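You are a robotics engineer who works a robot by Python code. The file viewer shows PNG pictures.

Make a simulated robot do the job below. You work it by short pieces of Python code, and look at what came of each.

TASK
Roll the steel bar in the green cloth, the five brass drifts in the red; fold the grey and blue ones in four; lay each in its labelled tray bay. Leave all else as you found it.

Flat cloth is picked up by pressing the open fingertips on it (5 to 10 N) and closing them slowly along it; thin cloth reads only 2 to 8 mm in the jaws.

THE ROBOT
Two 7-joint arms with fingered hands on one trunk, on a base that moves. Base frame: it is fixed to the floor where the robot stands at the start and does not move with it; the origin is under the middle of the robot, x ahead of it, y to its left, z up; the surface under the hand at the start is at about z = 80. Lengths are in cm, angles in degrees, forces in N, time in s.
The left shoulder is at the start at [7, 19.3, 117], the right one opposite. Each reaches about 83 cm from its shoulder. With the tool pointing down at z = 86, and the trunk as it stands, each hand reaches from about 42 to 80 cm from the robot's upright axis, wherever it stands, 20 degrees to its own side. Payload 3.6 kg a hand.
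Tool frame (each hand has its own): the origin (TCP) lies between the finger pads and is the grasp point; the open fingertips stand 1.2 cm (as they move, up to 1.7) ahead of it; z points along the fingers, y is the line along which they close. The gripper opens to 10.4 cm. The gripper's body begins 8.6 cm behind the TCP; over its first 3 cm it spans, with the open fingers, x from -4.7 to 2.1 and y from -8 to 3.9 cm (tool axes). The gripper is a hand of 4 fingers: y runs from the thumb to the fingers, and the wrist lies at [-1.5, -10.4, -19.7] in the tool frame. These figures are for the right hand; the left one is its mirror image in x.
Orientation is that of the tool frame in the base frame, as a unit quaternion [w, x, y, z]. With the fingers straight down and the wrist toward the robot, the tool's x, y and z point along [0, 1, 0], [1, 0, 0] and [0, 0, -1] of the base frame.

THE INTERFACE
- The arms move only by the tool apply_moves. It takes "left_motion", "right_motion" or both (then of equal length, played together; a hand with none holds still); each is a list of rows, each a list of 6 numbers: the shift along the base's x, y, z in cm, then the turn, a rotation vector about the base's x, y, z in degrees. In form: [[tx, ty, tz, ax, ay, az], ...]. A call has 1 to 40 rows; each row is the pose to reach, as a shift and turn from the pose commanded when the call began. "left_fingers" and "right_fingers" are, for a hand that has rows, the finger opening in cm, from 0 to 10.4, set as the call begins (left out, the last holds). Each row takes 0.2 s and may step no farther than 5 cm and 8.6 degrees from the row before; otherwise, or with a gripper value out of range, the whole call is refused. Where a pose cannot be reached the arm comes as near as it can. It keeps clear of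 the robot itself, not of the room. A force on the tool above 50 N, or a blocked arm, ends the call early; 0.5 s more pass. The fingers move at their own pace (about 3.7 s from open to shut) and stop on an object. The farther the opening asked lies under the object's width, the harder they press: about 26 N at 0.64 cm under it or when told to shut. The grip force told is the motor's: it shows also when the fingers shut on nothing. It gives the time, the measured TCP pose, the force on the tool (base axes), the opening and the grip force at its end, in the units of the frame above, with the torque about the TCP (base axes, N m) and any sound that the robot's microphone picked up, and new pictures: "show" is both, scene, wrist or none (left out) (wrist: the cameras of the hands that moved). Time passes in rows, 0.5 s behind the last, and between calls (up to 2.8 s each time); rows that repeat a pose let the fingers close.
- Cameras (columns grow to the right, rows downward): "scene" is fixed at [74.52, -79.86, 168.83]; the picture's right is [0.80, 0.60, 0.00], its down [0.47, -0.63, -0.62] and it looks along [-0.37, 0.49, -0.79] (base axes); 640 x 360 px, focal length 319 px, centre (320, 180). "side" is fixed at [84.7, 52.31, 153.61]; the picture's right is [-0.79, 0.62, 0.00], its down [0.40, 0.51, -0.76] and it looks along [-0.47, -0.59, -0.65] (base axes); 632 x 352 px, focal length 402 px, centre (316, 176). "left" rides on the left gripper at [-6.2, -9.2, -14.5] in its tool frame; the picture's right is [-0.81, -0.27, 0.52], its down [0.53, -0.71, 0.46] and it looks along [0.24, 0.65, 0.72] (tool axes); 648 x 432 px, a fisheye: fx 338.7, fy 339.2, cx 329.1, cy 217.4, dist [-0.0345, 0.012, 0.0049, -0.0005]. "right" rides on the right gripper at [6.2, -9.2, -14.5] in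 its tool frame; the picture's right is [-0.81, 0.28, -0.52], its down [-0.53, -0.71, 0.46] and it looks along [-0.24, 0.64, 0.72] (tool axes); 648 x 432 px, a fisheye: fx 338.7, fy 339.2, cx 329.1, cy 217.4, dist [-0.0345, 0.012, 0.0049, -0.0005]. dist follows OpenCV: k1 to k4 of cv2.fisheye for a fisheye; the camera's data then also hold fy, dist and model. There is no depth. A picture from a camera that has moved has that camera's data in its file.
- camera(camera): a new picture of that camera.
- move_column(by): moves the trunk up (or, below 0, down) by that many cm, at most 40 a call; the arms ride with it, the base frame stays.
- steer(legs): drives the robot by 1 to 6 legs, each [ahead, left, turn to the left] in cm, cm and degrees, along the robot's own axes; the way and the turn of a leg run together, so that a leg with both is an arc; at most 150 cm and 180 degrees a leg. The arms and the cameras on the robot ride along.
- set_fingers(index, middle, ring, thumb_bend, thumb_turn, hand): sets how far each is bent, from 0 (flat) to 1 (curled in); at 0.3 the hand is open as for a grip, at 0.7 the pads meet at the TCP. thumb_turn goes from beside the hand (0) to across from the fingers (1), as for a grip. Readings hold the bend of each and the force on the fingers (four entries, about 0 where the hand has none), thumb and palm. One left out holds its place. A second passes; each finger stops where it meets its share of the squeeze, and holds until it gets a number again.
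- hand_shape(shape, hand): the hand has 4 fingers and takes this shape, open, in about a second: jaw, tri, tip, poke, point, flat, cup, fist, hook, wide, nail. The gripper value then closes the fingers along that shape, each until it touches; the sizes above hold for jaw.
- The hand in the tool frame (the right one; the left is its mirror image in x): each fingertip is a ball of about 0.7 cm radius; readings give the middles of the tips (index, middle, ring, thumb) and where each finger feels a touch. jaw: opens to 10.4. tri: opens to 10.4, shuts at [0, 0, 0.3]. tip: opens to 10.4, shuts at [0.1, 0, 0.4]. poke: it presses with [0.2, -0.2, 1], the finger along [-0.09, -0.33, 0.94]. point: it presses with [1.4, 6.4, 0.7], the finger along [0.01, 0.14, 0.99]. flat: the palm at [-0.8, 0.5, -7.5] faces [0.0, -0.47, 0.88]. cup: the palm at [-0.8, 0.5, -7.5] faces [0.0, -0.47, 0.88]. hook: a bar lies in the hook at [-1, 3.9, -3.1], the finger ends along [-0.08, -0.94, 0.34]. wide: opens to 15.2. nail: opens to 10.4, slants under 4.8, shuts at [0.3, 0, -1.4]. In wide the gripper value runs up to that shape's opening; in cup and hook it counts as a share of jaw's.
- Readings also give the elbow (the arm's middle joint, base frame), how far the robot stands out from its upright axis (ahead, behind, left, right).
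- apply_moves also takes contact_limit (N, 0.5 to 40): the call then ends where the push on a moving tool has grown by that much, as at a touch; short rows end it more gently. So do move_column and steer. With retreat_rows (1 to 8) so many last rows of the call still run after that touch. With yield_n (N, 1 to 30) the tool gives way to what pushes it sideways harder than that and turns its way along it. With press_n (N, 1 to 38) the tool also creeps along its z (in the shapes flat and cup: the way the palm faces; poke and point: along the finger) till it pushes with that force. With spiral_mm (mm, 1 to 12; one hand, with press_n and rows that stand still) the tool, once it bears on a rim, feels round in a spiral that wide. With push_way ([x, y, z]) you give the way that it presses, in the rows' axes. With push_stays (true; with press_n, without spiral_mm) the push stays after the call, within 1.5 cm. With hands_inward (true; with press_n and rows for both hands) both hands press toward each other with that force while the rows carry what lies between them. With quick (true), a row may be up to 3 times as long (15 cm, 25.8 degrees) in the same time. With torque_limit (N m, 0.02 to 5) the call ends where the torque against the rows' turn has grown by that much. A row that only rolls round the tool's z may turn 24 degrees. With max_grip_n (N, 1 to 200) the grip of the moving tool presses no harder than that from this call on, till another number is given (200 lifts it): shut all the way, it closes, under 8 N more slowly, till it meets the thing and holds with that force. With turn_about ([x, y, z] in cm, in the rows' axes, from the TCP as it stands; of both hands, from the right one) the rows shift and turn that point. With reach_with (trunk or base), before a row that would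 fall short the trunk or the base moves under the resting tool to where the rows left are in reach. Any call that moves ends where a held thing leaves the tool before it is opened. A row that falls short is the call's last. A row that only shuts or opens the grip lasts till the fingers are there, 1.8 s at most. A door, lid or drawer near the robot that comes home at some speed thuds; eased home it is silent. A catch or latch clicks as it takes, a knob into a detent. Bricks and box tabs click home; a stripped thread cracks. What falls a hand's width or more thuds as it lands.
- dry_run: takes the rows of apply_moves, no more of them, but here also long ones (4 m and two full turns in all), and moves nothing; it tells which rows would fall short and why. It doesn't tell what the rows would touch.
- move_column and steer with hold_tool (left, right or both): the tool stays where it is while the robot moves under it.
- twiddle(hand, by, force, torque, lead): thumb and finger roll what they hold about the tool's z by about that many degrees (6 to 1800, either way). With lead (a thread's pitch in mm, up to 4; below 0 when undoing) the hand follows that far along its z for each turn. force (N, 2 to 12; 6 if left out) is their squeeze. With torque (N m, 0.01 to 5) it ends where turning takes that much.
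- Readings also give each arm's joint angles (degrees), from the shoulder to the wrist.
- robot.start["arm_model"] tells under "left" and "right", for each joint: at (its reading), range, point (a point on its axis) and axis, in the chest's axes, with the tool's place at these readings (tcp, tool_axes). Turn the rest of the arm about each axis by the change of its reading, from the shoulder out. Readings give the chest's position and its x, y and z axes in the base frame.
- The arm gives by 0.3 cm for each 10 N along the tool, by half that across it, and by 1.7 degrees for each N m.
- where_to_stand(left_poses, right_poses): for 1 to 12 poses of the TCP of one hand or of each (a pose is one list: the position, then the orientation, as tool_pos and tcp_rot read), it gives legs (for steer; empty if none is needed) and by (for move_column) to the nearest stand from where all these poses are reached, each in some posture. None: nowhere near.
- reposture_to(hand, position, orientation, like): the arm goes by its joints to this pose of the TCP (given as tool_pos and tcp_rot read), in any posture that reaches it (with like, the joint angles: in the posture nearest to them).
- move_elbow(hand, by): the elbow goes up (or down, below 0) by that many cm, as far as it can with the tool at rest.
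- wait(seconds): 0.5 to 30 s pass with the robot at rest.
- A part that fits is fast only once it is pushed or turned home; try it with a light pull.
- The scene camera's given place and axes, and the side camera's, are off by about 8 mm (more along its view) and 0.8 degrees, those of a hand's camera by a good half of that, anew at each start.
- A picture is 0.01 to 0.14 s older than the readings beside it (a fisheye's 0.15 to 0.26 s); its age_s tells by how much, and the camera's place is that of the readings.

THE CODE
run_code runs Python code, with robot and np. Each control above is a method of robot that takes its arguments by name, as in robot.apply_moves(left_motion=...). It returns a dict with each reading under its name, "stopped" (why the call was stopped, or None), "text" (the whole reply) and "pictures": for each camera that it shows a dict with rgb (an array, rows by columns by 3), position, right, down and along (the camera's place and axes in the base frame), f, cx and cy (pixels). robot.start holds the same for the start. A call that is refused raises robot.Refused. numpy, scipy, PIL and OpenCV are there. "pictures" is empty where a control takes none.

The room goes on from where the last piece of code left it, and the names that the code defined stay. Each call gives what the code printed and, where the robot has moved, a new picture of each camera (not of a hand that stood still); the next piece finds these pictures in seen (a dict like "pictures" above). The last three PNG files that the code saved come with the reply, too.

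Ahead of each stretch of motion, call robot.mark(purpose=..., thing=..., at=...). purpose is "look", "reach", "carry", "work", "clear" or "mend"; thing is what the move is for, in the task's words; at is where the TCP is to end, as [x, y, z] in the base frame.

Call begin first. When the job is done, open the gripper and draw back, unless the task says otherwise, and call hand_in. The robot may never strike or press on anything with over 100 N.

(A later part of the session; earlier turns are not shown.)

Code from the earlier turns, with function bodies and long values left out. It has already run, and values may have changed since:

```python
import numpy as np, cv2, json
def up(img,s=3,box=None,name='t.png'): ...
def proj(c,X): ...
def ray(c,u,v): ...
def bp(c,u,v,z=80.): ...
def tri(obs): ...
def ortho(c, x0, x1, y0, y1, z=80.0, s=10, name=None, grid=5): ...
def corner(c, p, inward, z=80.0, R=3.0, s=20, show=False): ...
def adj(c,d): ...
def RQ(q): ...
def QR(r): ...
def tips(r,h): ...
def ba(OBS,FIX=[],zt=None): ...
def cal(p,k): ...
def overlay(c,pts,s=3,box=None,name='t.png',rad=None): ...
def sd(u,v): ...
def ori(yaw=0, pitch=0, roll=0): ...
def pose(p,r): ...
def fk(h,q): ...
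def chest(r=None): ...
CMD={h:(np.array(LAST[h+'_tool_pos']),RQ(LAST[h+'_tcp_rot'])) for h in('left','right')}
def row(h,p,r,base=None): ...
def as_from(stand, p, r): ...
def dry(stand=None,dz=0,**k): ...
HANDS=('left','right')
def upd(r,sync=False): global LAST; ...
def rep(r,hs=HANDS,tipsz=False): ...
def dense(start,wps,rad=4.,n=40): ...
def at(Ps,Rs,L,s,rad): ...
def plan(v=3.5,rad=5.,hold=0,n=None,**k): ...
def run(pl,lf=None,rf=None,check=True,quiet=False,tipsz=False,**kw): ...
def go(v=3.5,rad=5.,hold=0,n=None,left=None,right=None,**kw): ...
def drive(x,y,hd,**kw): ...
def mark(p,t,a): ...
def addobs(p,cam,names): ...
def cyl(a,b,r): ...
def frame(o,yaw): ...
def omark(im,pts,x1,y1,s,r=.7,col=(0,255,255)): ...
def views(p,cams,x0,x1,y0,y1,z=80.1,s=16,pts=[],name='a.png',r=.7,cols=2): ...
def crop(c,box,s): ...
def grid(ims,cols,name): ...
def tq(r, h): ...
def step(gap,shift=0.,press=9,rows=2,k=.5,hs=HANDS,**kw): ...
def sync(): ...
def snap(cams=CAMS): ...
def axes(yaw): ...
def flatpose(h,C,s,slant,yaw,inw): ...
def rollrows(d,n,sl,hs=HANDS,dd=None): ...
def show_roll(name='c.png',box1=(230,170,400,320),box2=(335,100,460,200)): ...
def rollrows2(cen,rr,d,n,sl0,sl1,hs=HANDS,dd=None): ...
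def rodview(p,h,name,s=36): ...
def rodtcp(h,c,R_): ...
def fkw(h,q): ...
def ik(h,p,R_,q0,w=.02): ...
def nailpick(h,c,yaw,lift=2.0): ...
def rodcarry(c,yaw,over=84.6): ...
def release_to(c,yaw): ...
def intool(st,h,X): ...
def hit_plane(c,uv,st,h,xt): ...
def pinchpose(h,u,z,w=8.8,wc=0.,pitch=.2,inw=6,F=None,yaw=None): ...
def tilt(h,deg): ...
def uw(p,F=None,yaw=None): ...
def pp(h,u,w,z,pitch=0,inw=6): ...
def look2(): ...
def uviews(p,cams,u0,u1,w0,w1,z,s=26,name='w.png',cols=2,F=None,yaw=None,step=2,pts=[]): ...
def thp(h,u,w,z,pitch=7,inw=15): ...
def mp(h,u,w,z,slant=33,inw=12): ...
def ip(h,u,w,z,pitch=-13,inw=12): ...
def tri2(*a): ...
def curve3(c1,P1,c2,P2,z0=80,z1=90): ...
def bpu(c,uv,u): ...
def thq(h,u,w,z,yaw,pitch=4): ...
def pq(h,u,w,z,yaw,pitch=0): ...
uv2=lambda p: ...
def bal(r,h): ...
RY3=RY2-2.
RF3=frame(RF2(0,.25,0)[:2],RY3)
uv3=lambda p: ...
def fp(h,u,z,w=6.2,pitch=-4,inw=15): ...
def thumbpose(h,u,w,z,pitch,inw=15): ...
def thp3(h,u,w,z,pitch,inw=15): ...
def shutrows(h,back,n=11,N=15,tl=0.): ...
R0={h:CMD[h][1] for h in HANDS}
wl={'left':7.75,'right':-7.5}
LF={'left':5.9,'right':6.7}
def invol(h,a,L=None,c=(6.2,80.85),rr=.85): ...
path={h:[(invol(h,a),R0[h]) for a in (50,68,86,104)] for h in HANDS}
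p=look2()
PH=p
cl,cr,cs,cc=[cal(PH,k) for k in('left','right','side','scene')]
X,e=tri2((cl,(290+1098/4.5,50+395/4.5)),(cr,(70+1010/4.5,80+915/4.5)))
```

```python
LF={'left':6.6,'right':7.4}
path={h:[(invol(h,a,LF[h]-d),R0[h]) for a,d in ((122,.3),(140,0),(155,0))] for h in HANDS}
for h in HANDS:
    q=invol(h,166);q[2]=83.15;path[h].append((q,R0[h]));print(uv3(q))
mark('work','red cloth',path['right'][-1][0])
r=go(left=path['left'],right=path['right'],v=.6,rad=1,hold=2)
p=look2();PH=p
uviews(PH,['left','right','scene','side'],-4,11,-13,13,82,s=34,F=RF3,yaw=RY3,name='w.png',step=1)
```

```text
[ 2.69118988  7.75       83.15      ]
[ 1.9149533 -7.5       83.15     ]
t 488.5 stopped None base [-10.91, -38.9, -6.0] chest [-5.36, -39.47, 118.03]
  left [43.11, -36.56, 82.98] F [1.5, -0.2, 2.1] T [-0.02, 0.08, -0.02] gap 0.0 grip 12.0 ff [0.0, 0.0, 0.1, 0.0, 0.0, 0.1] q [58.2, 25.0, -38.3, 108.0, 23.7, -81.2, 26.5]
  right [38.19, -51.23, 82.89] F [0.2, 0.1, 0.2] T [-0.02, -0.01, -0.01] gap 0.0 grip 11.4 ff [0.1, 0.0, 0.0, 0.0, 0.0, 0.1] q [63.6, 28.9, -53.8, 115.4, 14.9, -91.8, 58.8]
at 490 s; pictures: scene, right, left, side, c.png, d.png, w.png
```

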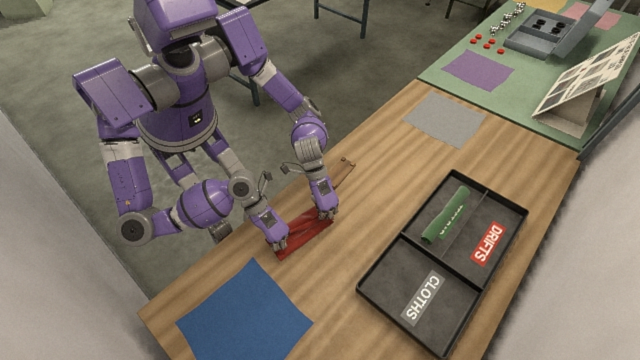

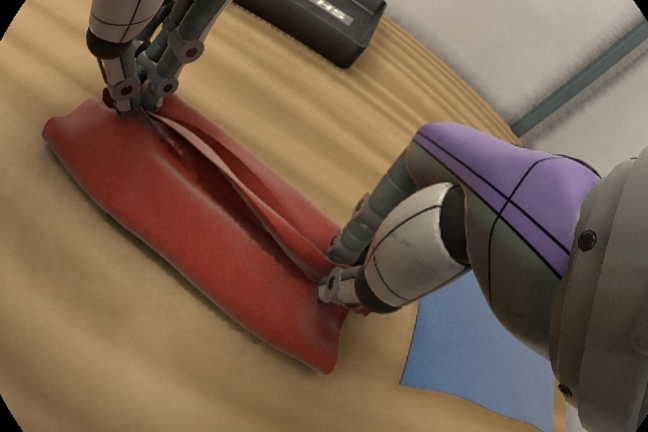

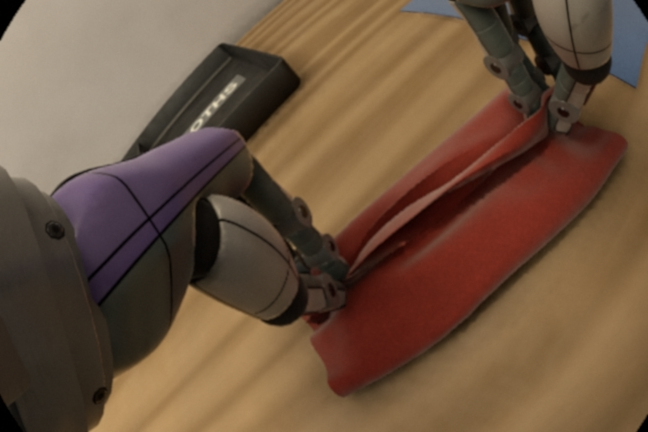

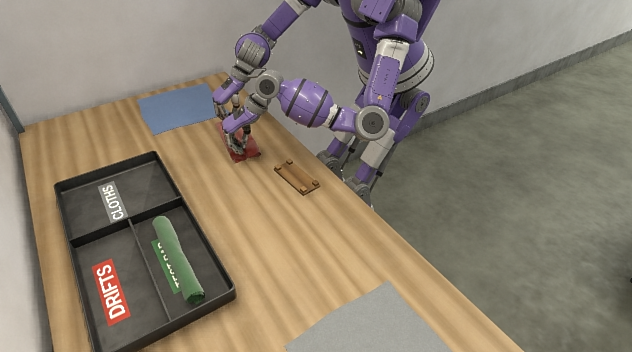

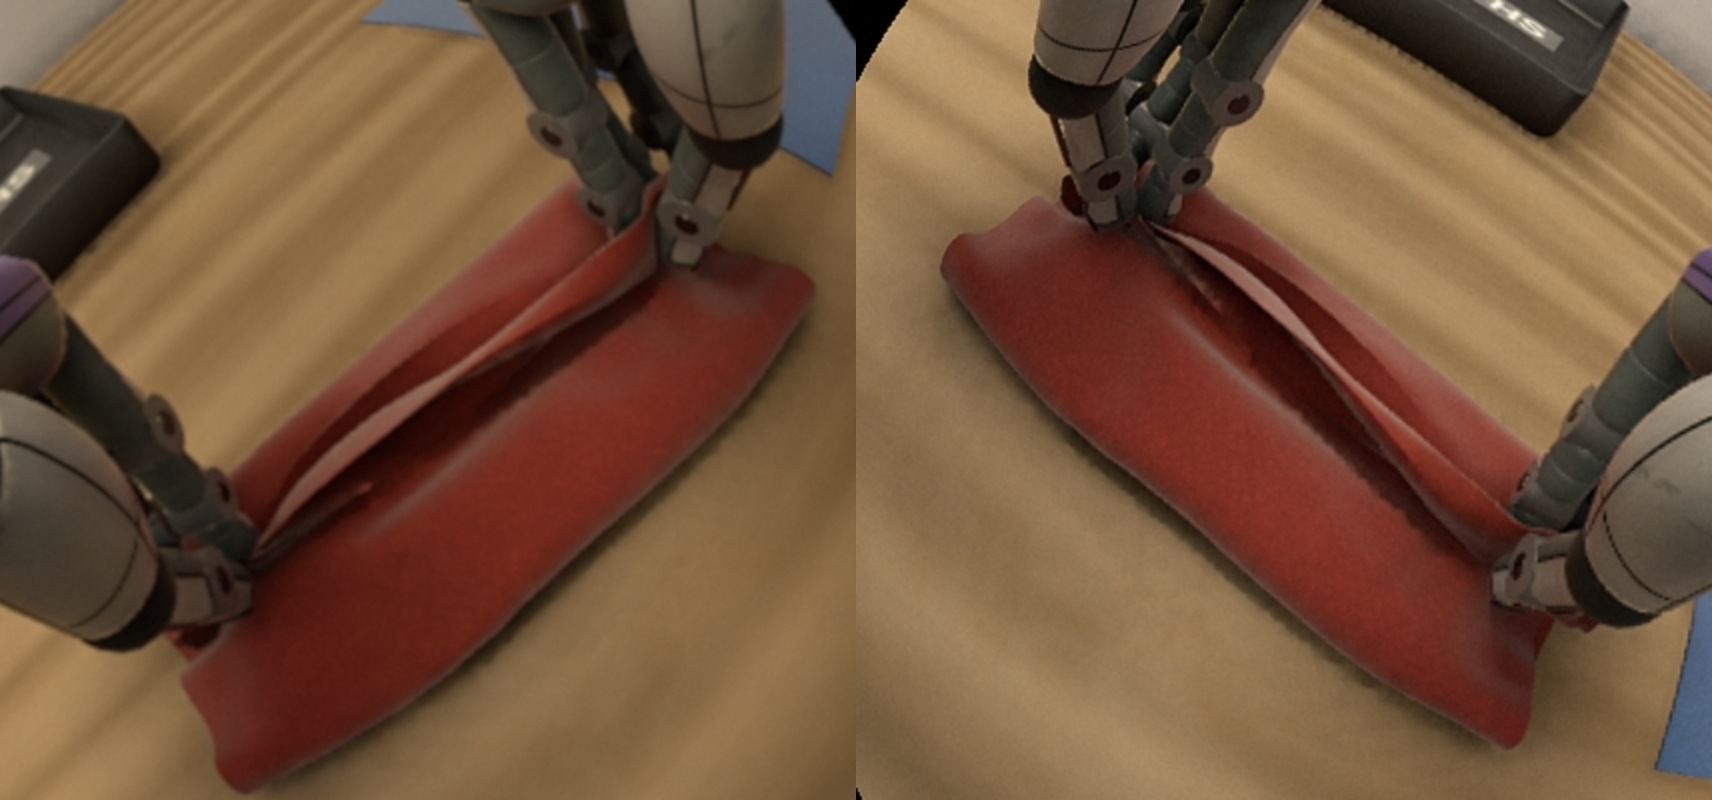

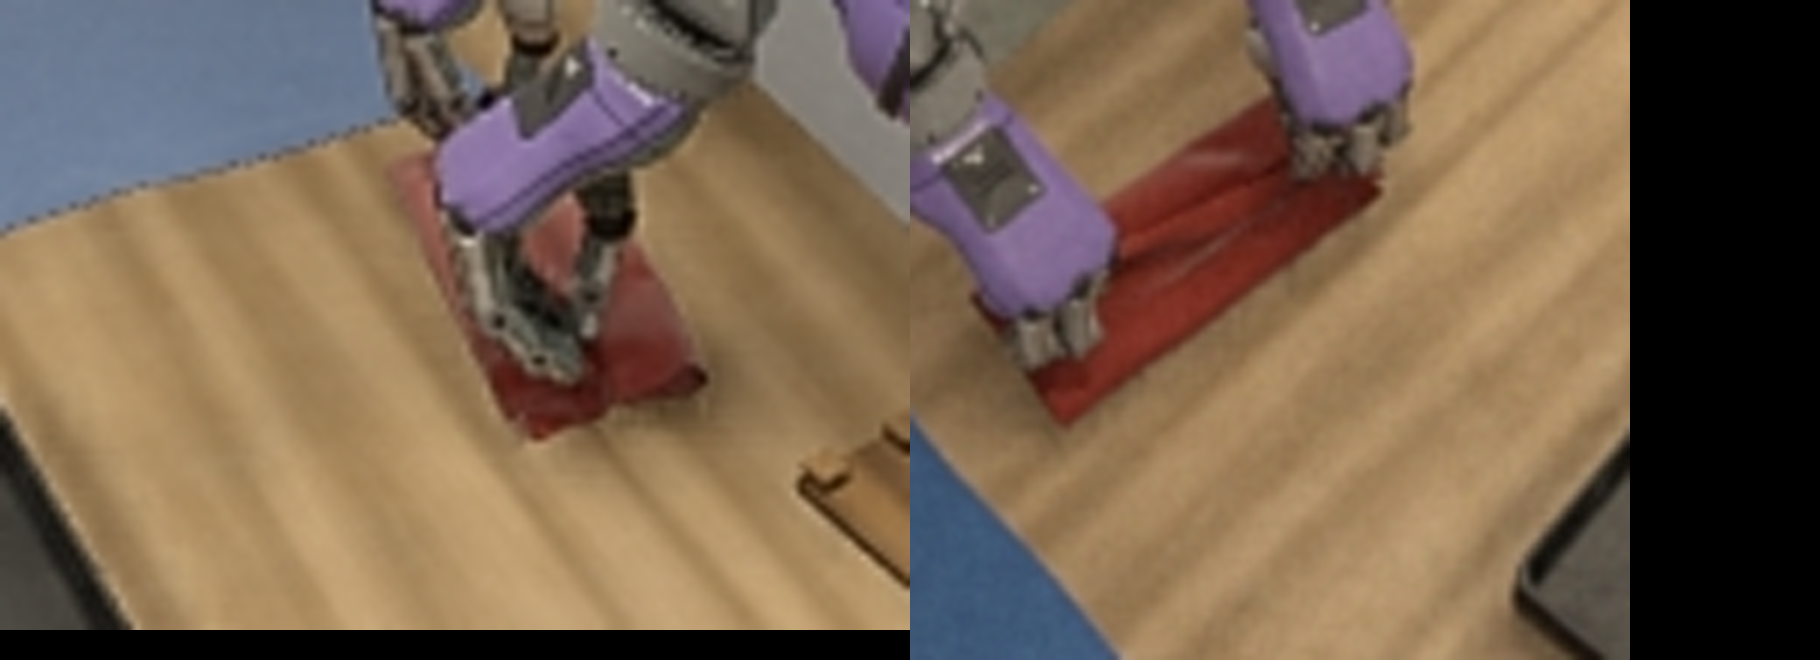

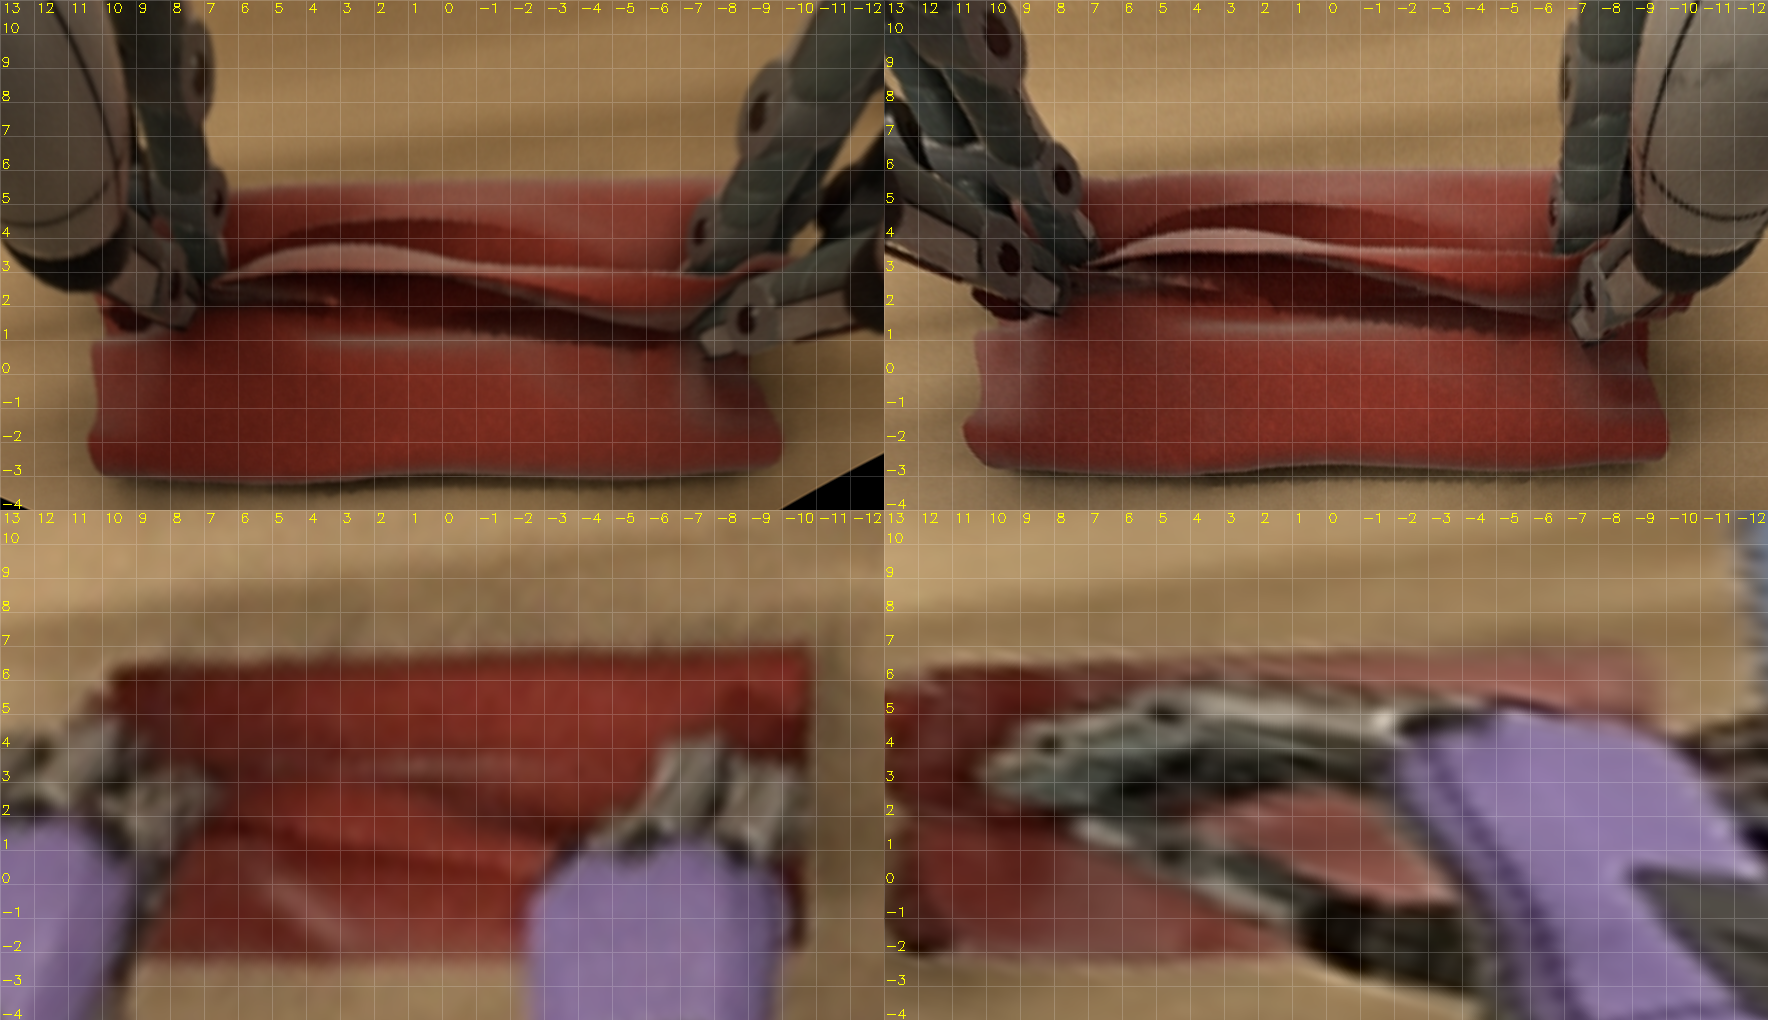

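```python
S={h:uv3(CMD[h][0]) for h in HANDS}
mark('work','red cloth',RF3(S['right'][0]+.6,S['right'][1],83.5))
r=go(**{h:[(RF3(S[h][0]+.7,S[h][1],83.5),CMD[h][1])] for h in HANDS},n=8,hold=1,lf=4.6,rf=4.6)
p=look2();PH=p
uviews(PH,['left','right','scene','side'],-4,11,-13,13,82.3,s=34,F=RF3,yaw=RY3,name='w.png',step=1)
```

```text
t 494.3 stopped None base [-10.91, -38.9, -6.0] chest [-5.36, -39.46, 118.03]
  left [43.73, -36.74, 83.18] F [0.7, 0.3, 0.3] T [-0.03, 0.11, -0.05] gap 4.61 grip 0.1 ff [0.0, 0.1, 0.0, 0.1, 0.0, 0.0] q [59.2, 24.4, -38.3, 106.6, 24.0, -81.1, 26.0]
  right [38.83, -51.49, 83.26] F [-0.4, 0.4, 0.2] T [-0.06, -0.03, -0.03] gap 4.57 grip 0.1 ff [0.1, 0.0, 0.0, 0.0, 0.1, 0.0] q [64.4, 28.7, -53.2, 114.4, 15.7, -91.5, 58.0]
at 494 s; pictures: scene, right, left, side, c.png, d.png, w.png
```

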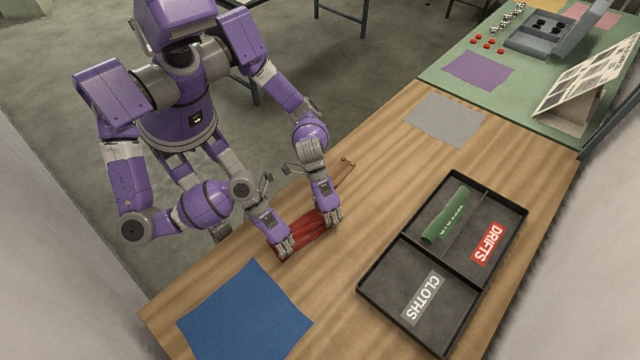

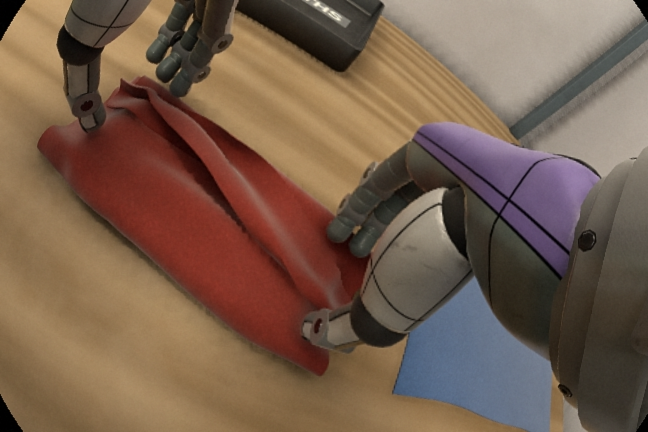

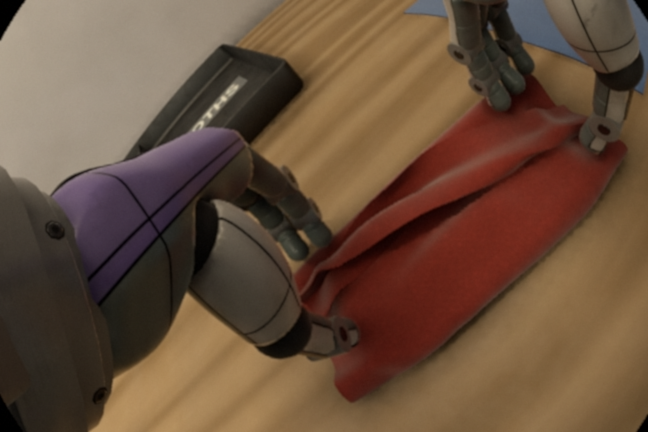

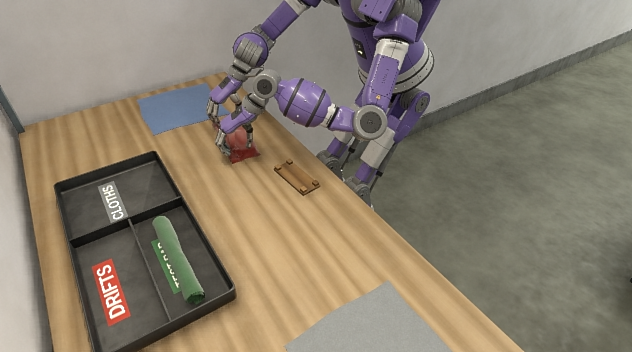

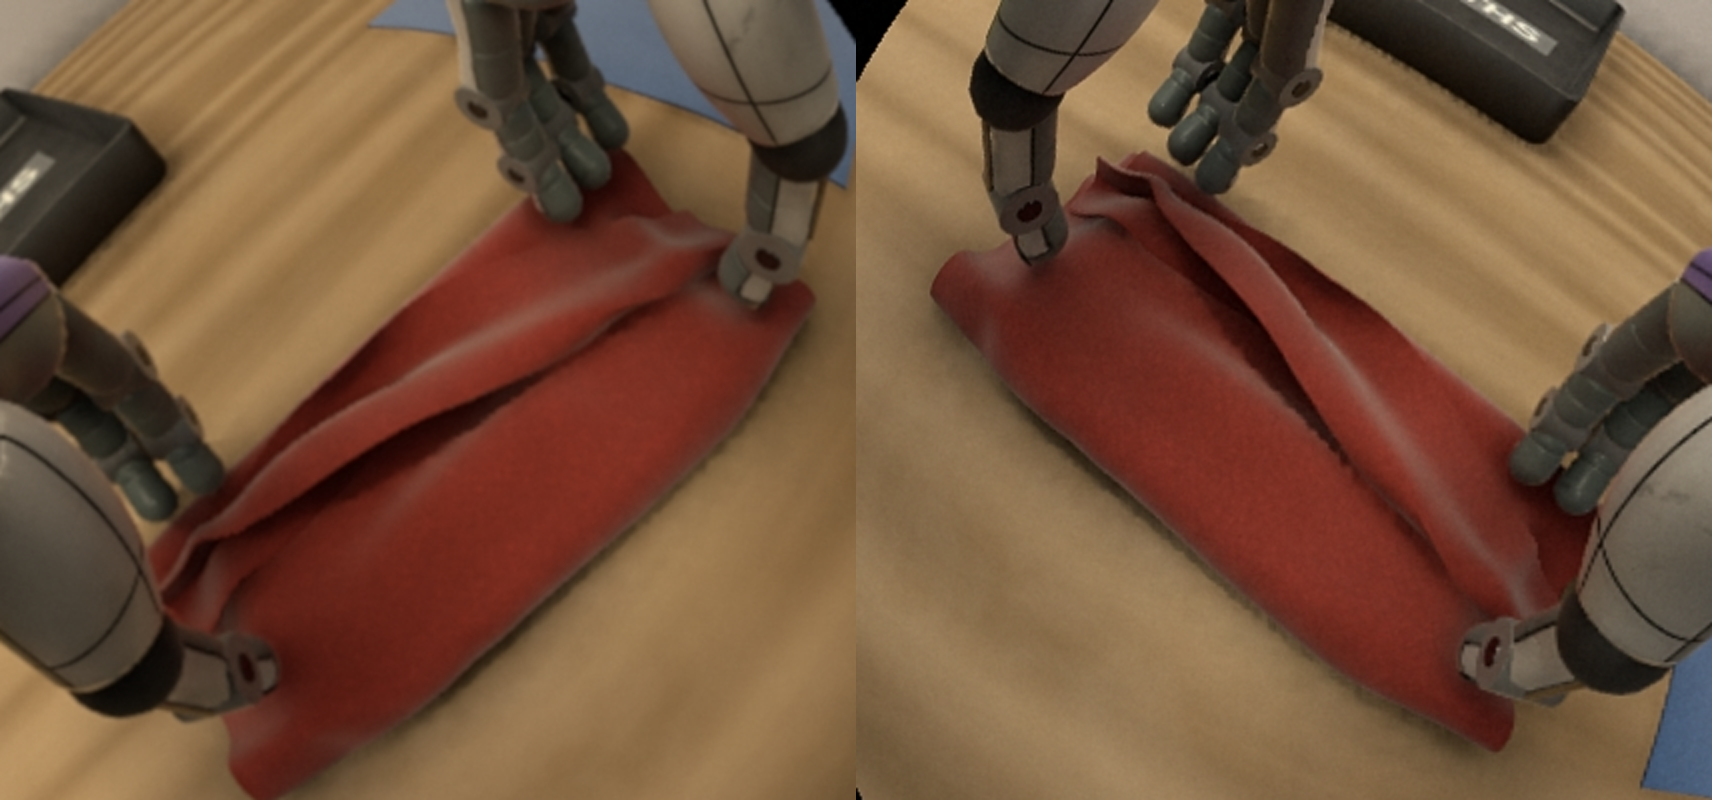

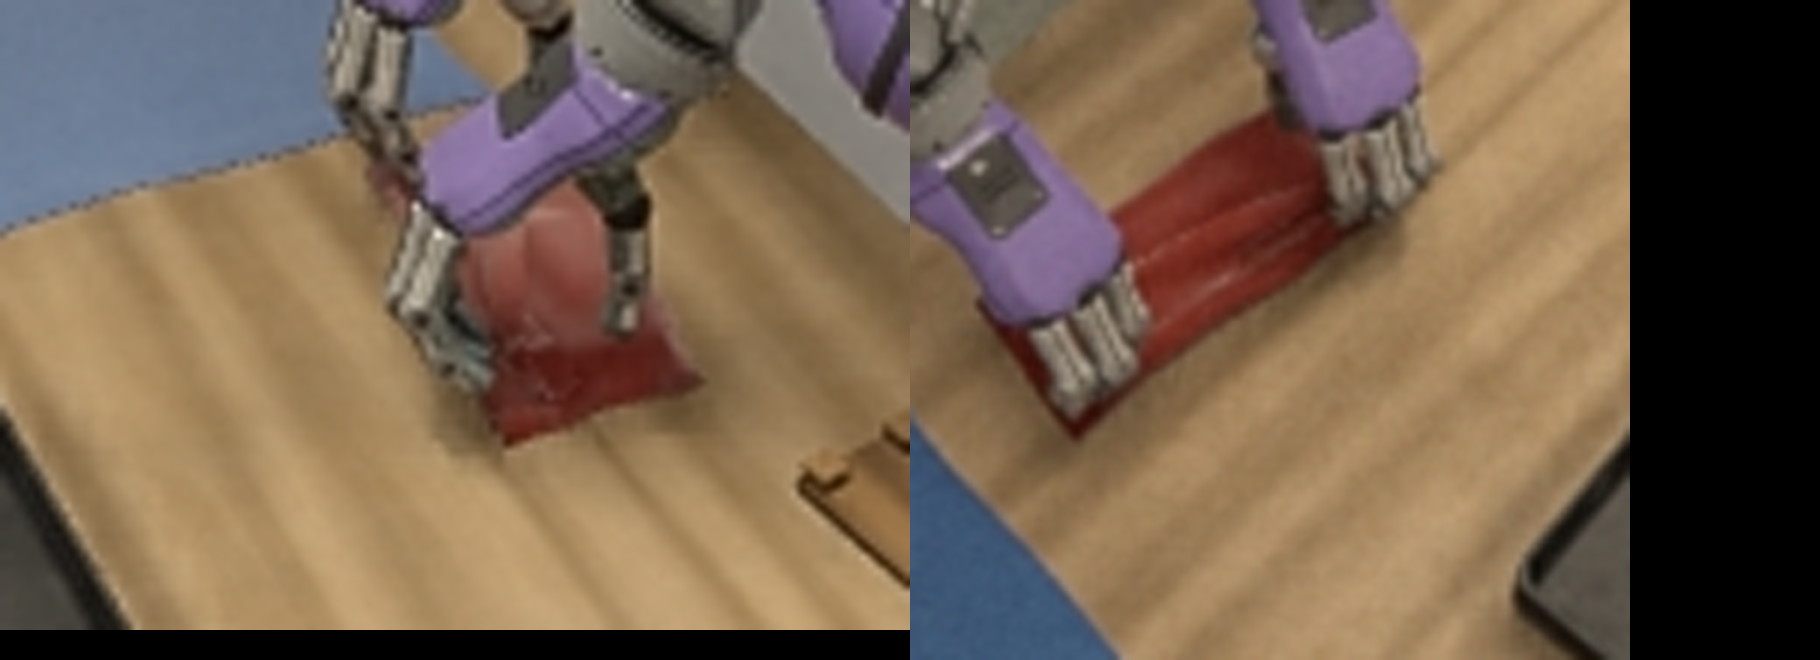

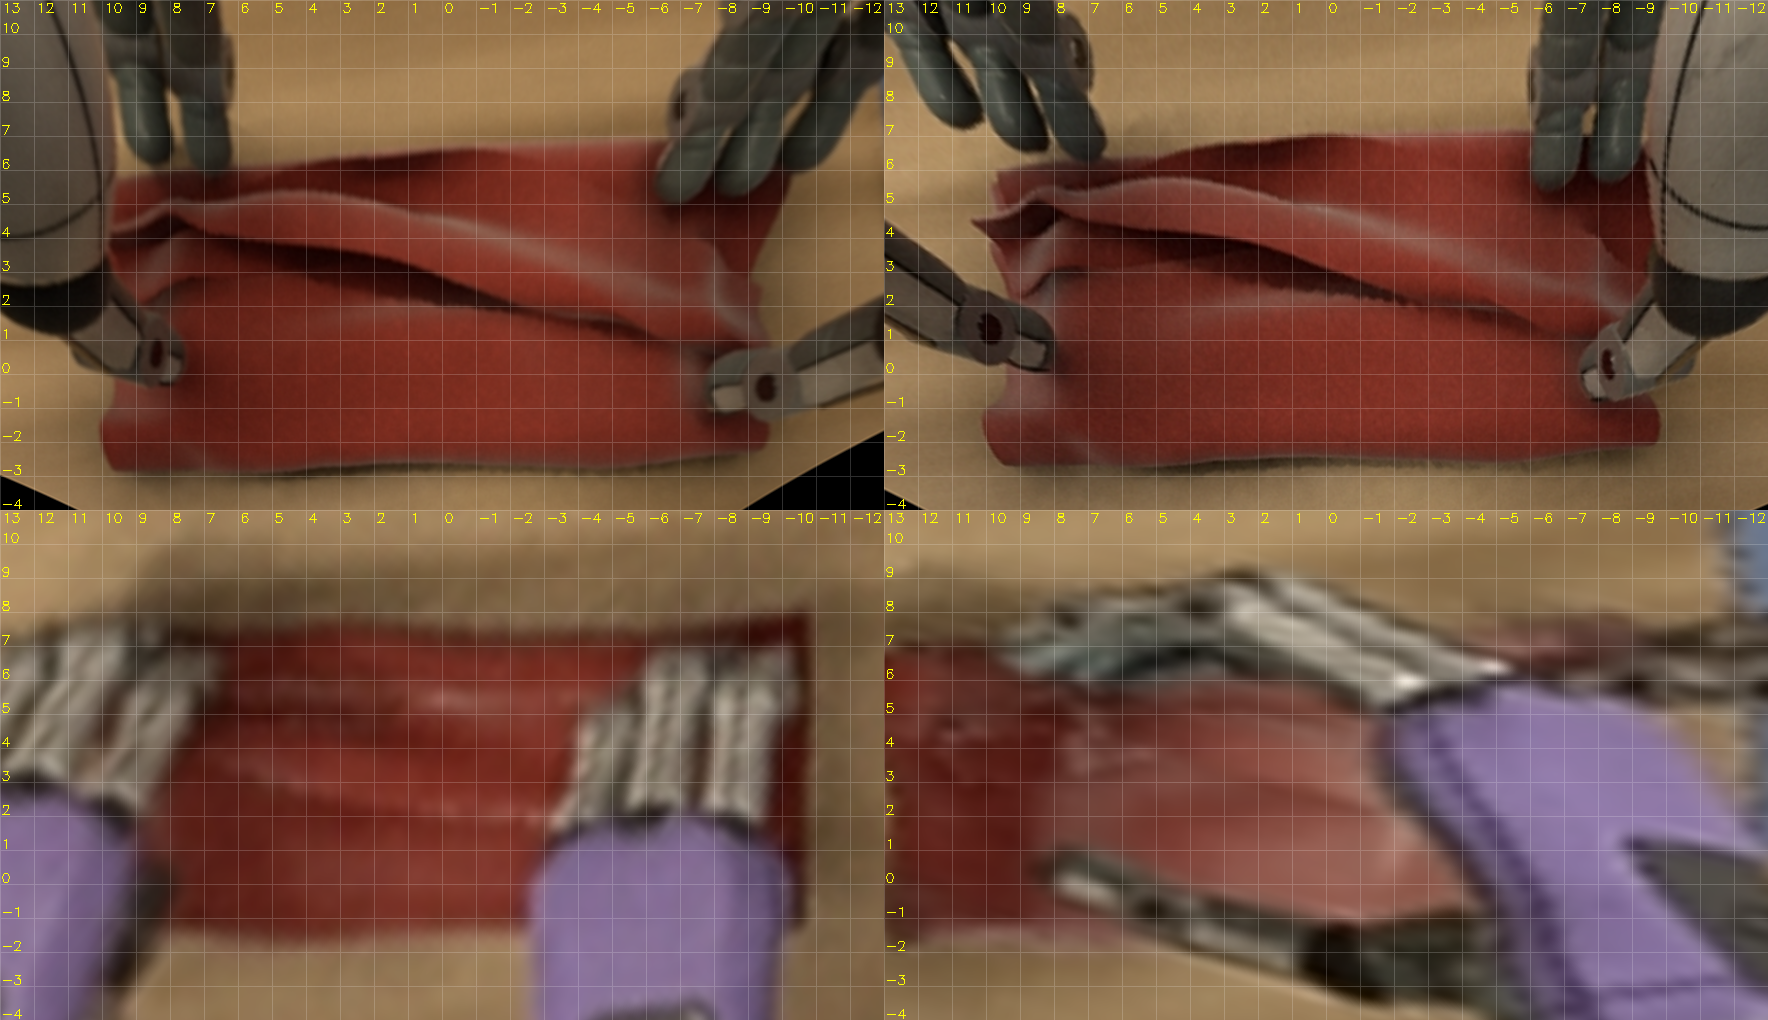

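```python
grid([crop(PH['left'],(280,60,640,350),4.2)],1,'c.png')
grid([crop(PH['right'],(60,60,400,340),4.5)],1,'d.png')
ps=[snap(['scene','side']) for i in range(5)]
av={k:dict(ps[0][k],rgb=np.mean([q[k]['rgb'] for q in ps],0).astype(np.uint8)) for k in('scene','side')}
grid([crop(av['side'],(210,112,265,167),17),crop(av['scene'],(272,205,337,267),15)],2,'e.png')
```

```text
at 494 s; pictures: c.png, d.png, e.png
```

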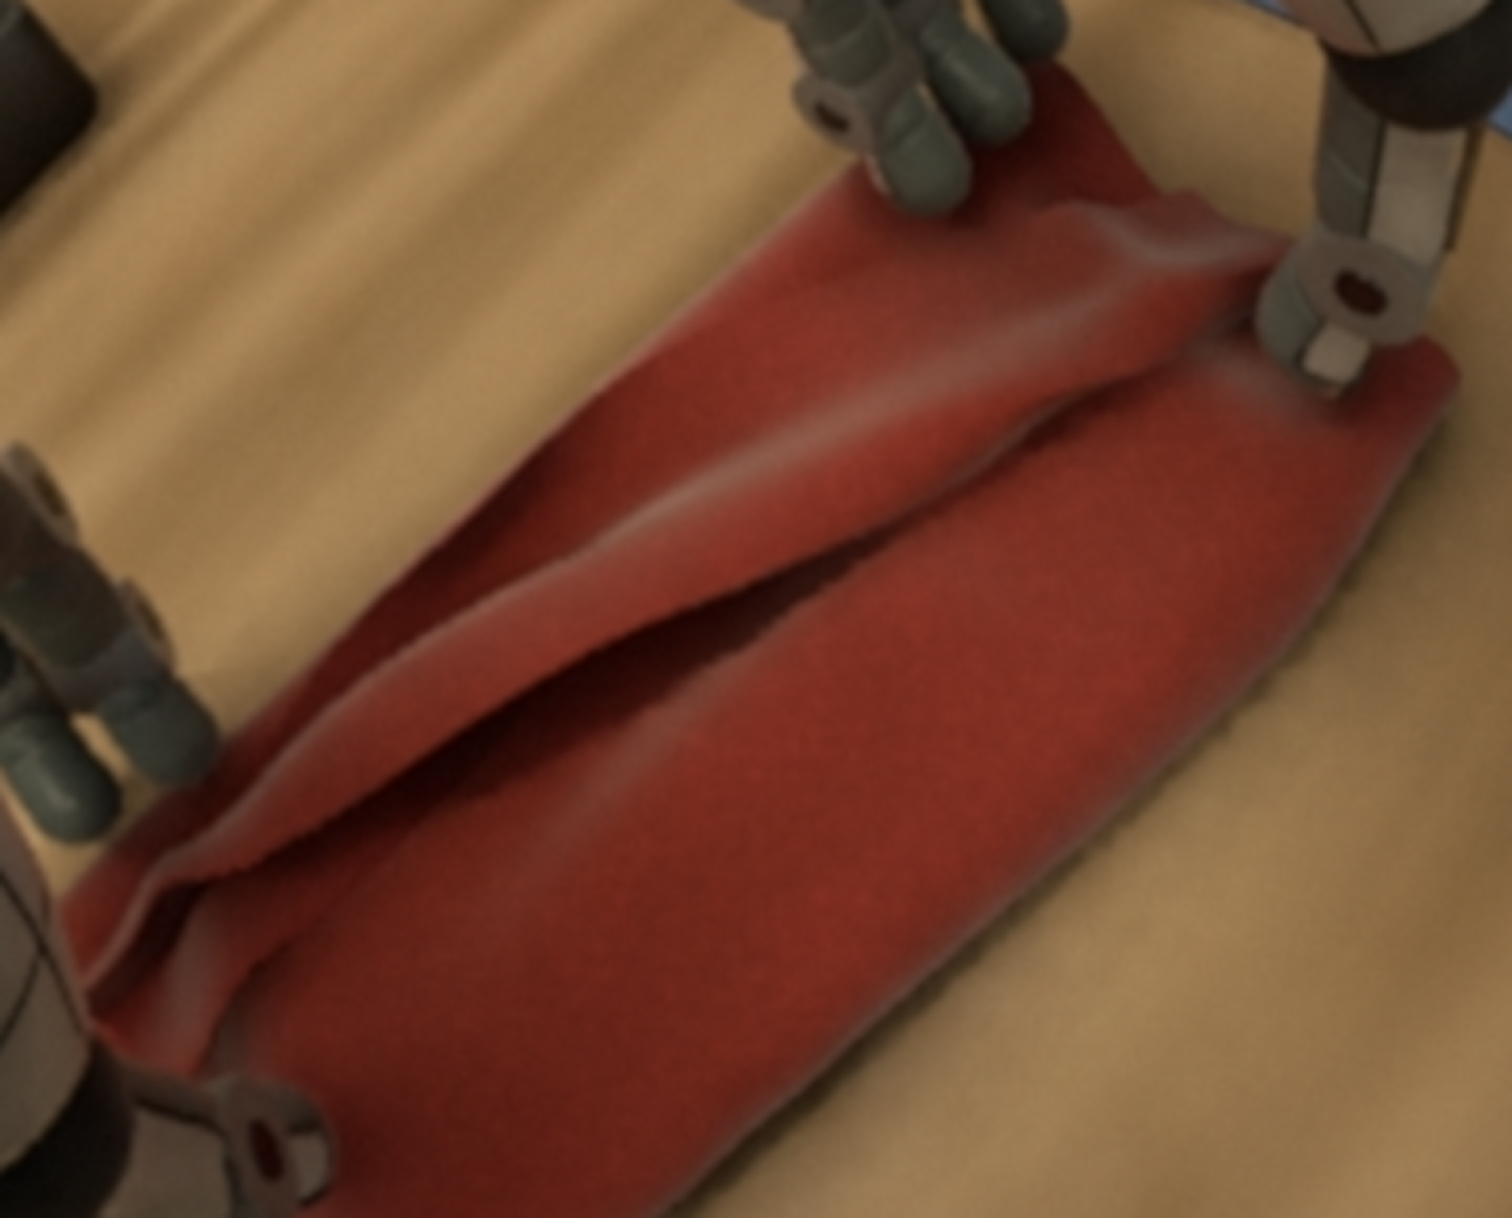

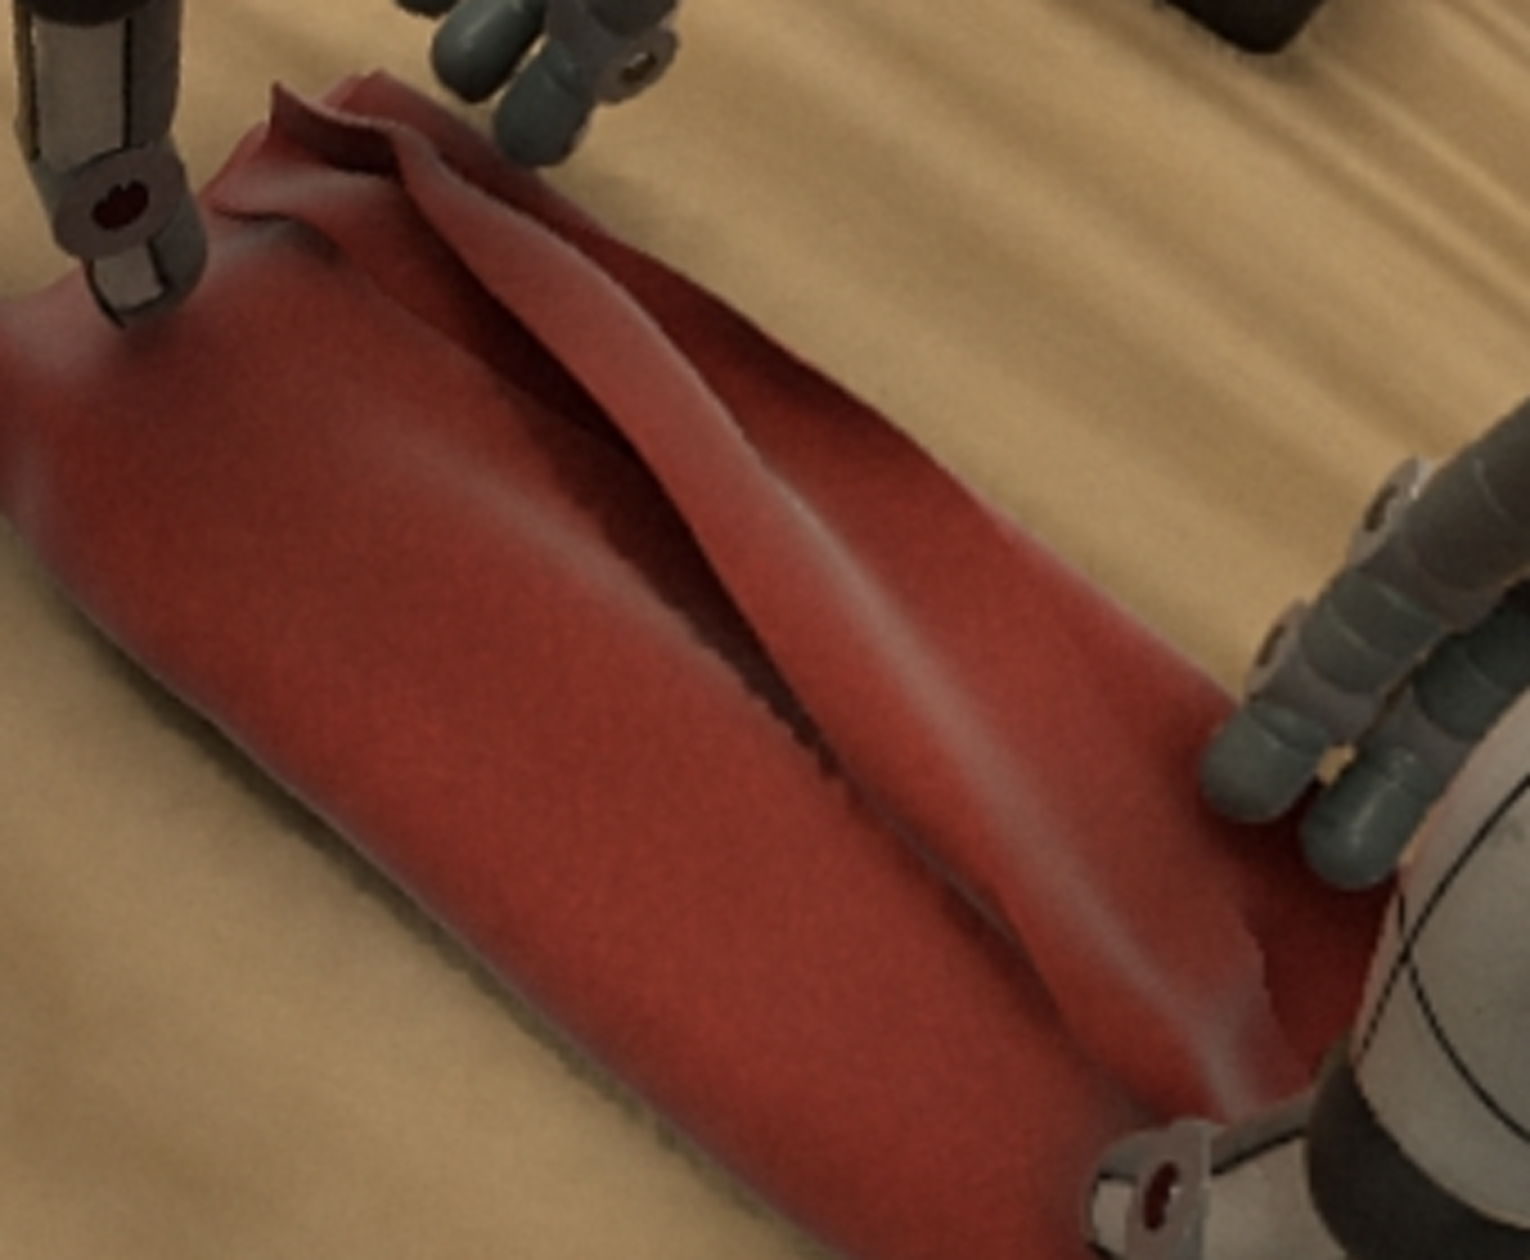

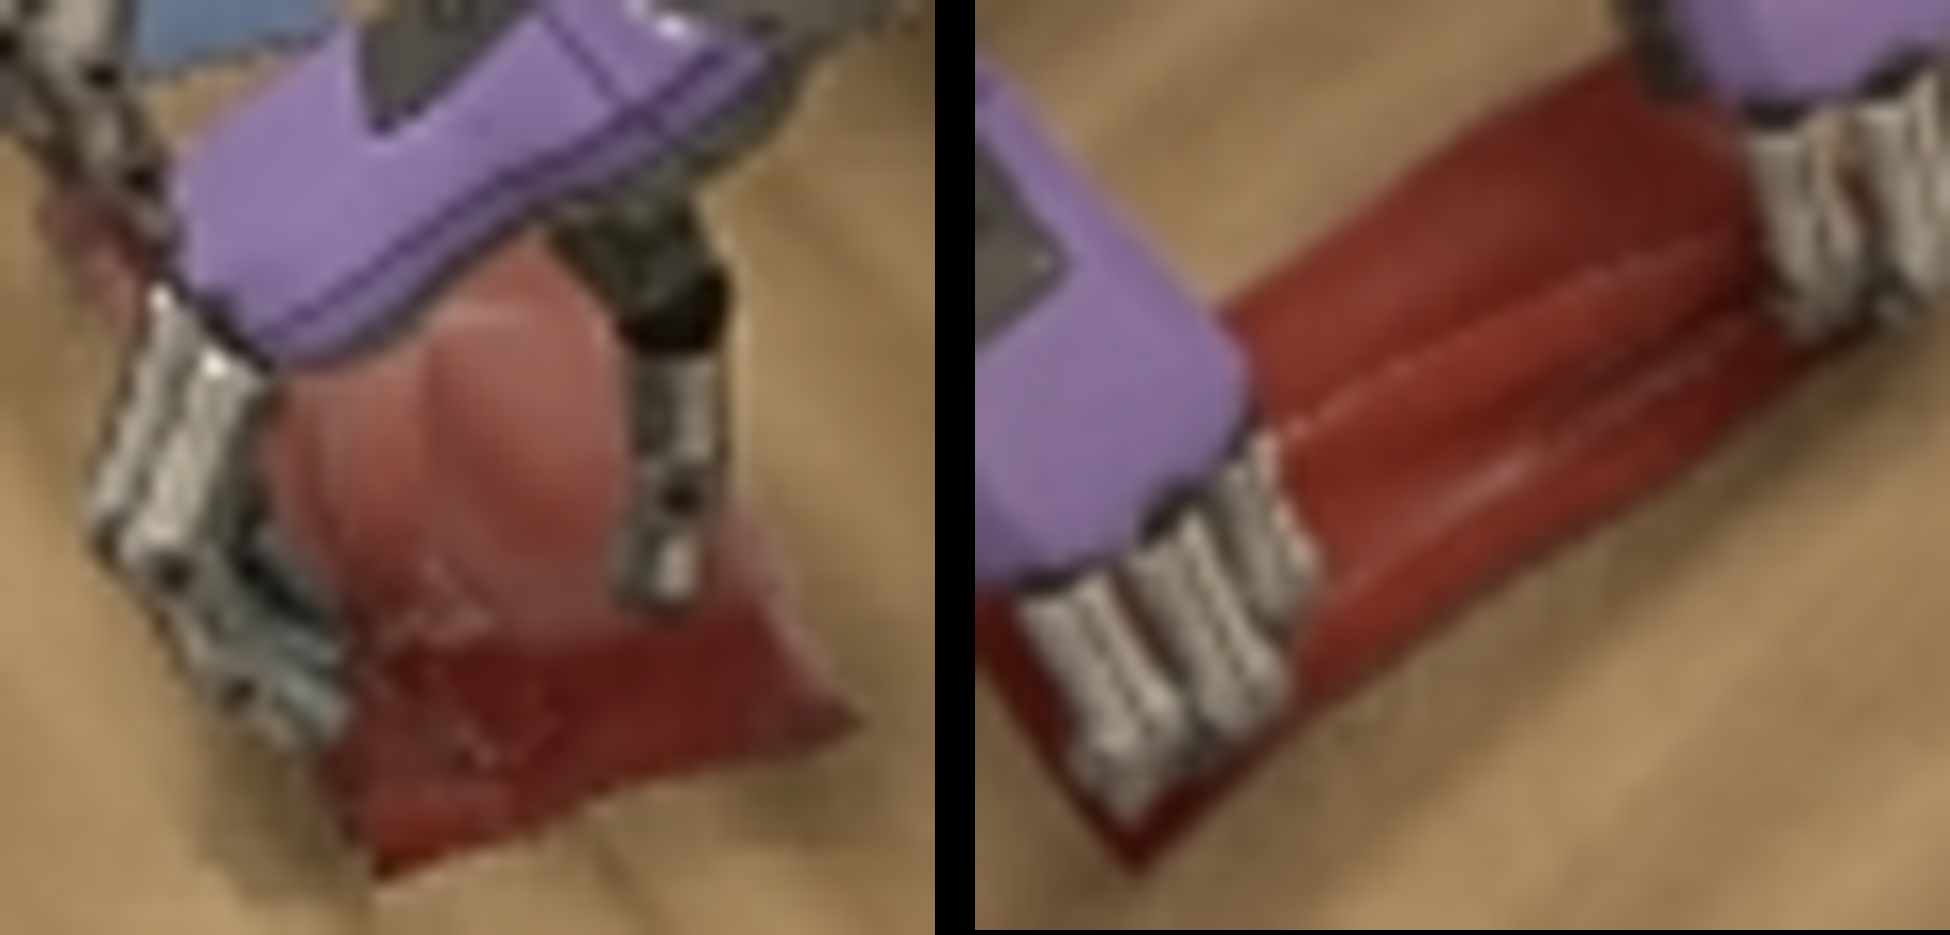

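```python
mark('reach','red cloth',RF3(6.9,2.3,83.1))
pl_=[fp('left',4.2,85.6,w=7.4,pitch=0,inw=8),fp('left',7.0,85.8,w=2.3,pitch=3,inw=8)]
pr=[fp('right',3.6,85.8,w=8.4,pitch=0,inw=9),fp('right',12,87.5,w=12.5,pitch=0,inw=16)]
r=go(left=pl_,right=pr,v=1.8,rad=1.5,hold=1,lf=2.5,rf=3.)
p=look2();PH=p
uviews(PH,['left','right','scene','side'],-4,11,-13,13,82.8,s=34,F=RF3,yaw=RY3,name='w.png',step=1)
print([uv3(cal(p,k)['position']).round(1) for k in HANDS])
```

```text
t 496.6 stopped None base [-10.91, -38.9, -6.0] chest [-5.34, -39.46, 117.99]
  left [45.76, -42.98, 85.53] F [0.7, 0.3, 0.3] T [-0.03, 0.1, -0.05] gap 2.48 grip 0.0 ff [0.0, 0.0, 0.0, 0.0, 0.1, 0.1] q [65.0, 15.4, -41.5, 100.5, 19.0, -81.8, 28.2]
  right [46.61, -58.79, 87.26] F [0.0, 0.5, 0.1] T [-0.08, 0.01, -0.03] gap 3.02 grip 0.1 ff [0.0, 0.0, 0.0, 0.0, 0.0, 0.0] q [73.6, 34.0, -46.1, 100.1, 32.9, -79.2, 38.2]
[array([-3.5, -2.6, 99.3]), array([  1.5,  -9.1, 101.6])]
at 497 s; pictures: scene, right, left, side, c.png, d.png, w.png
```

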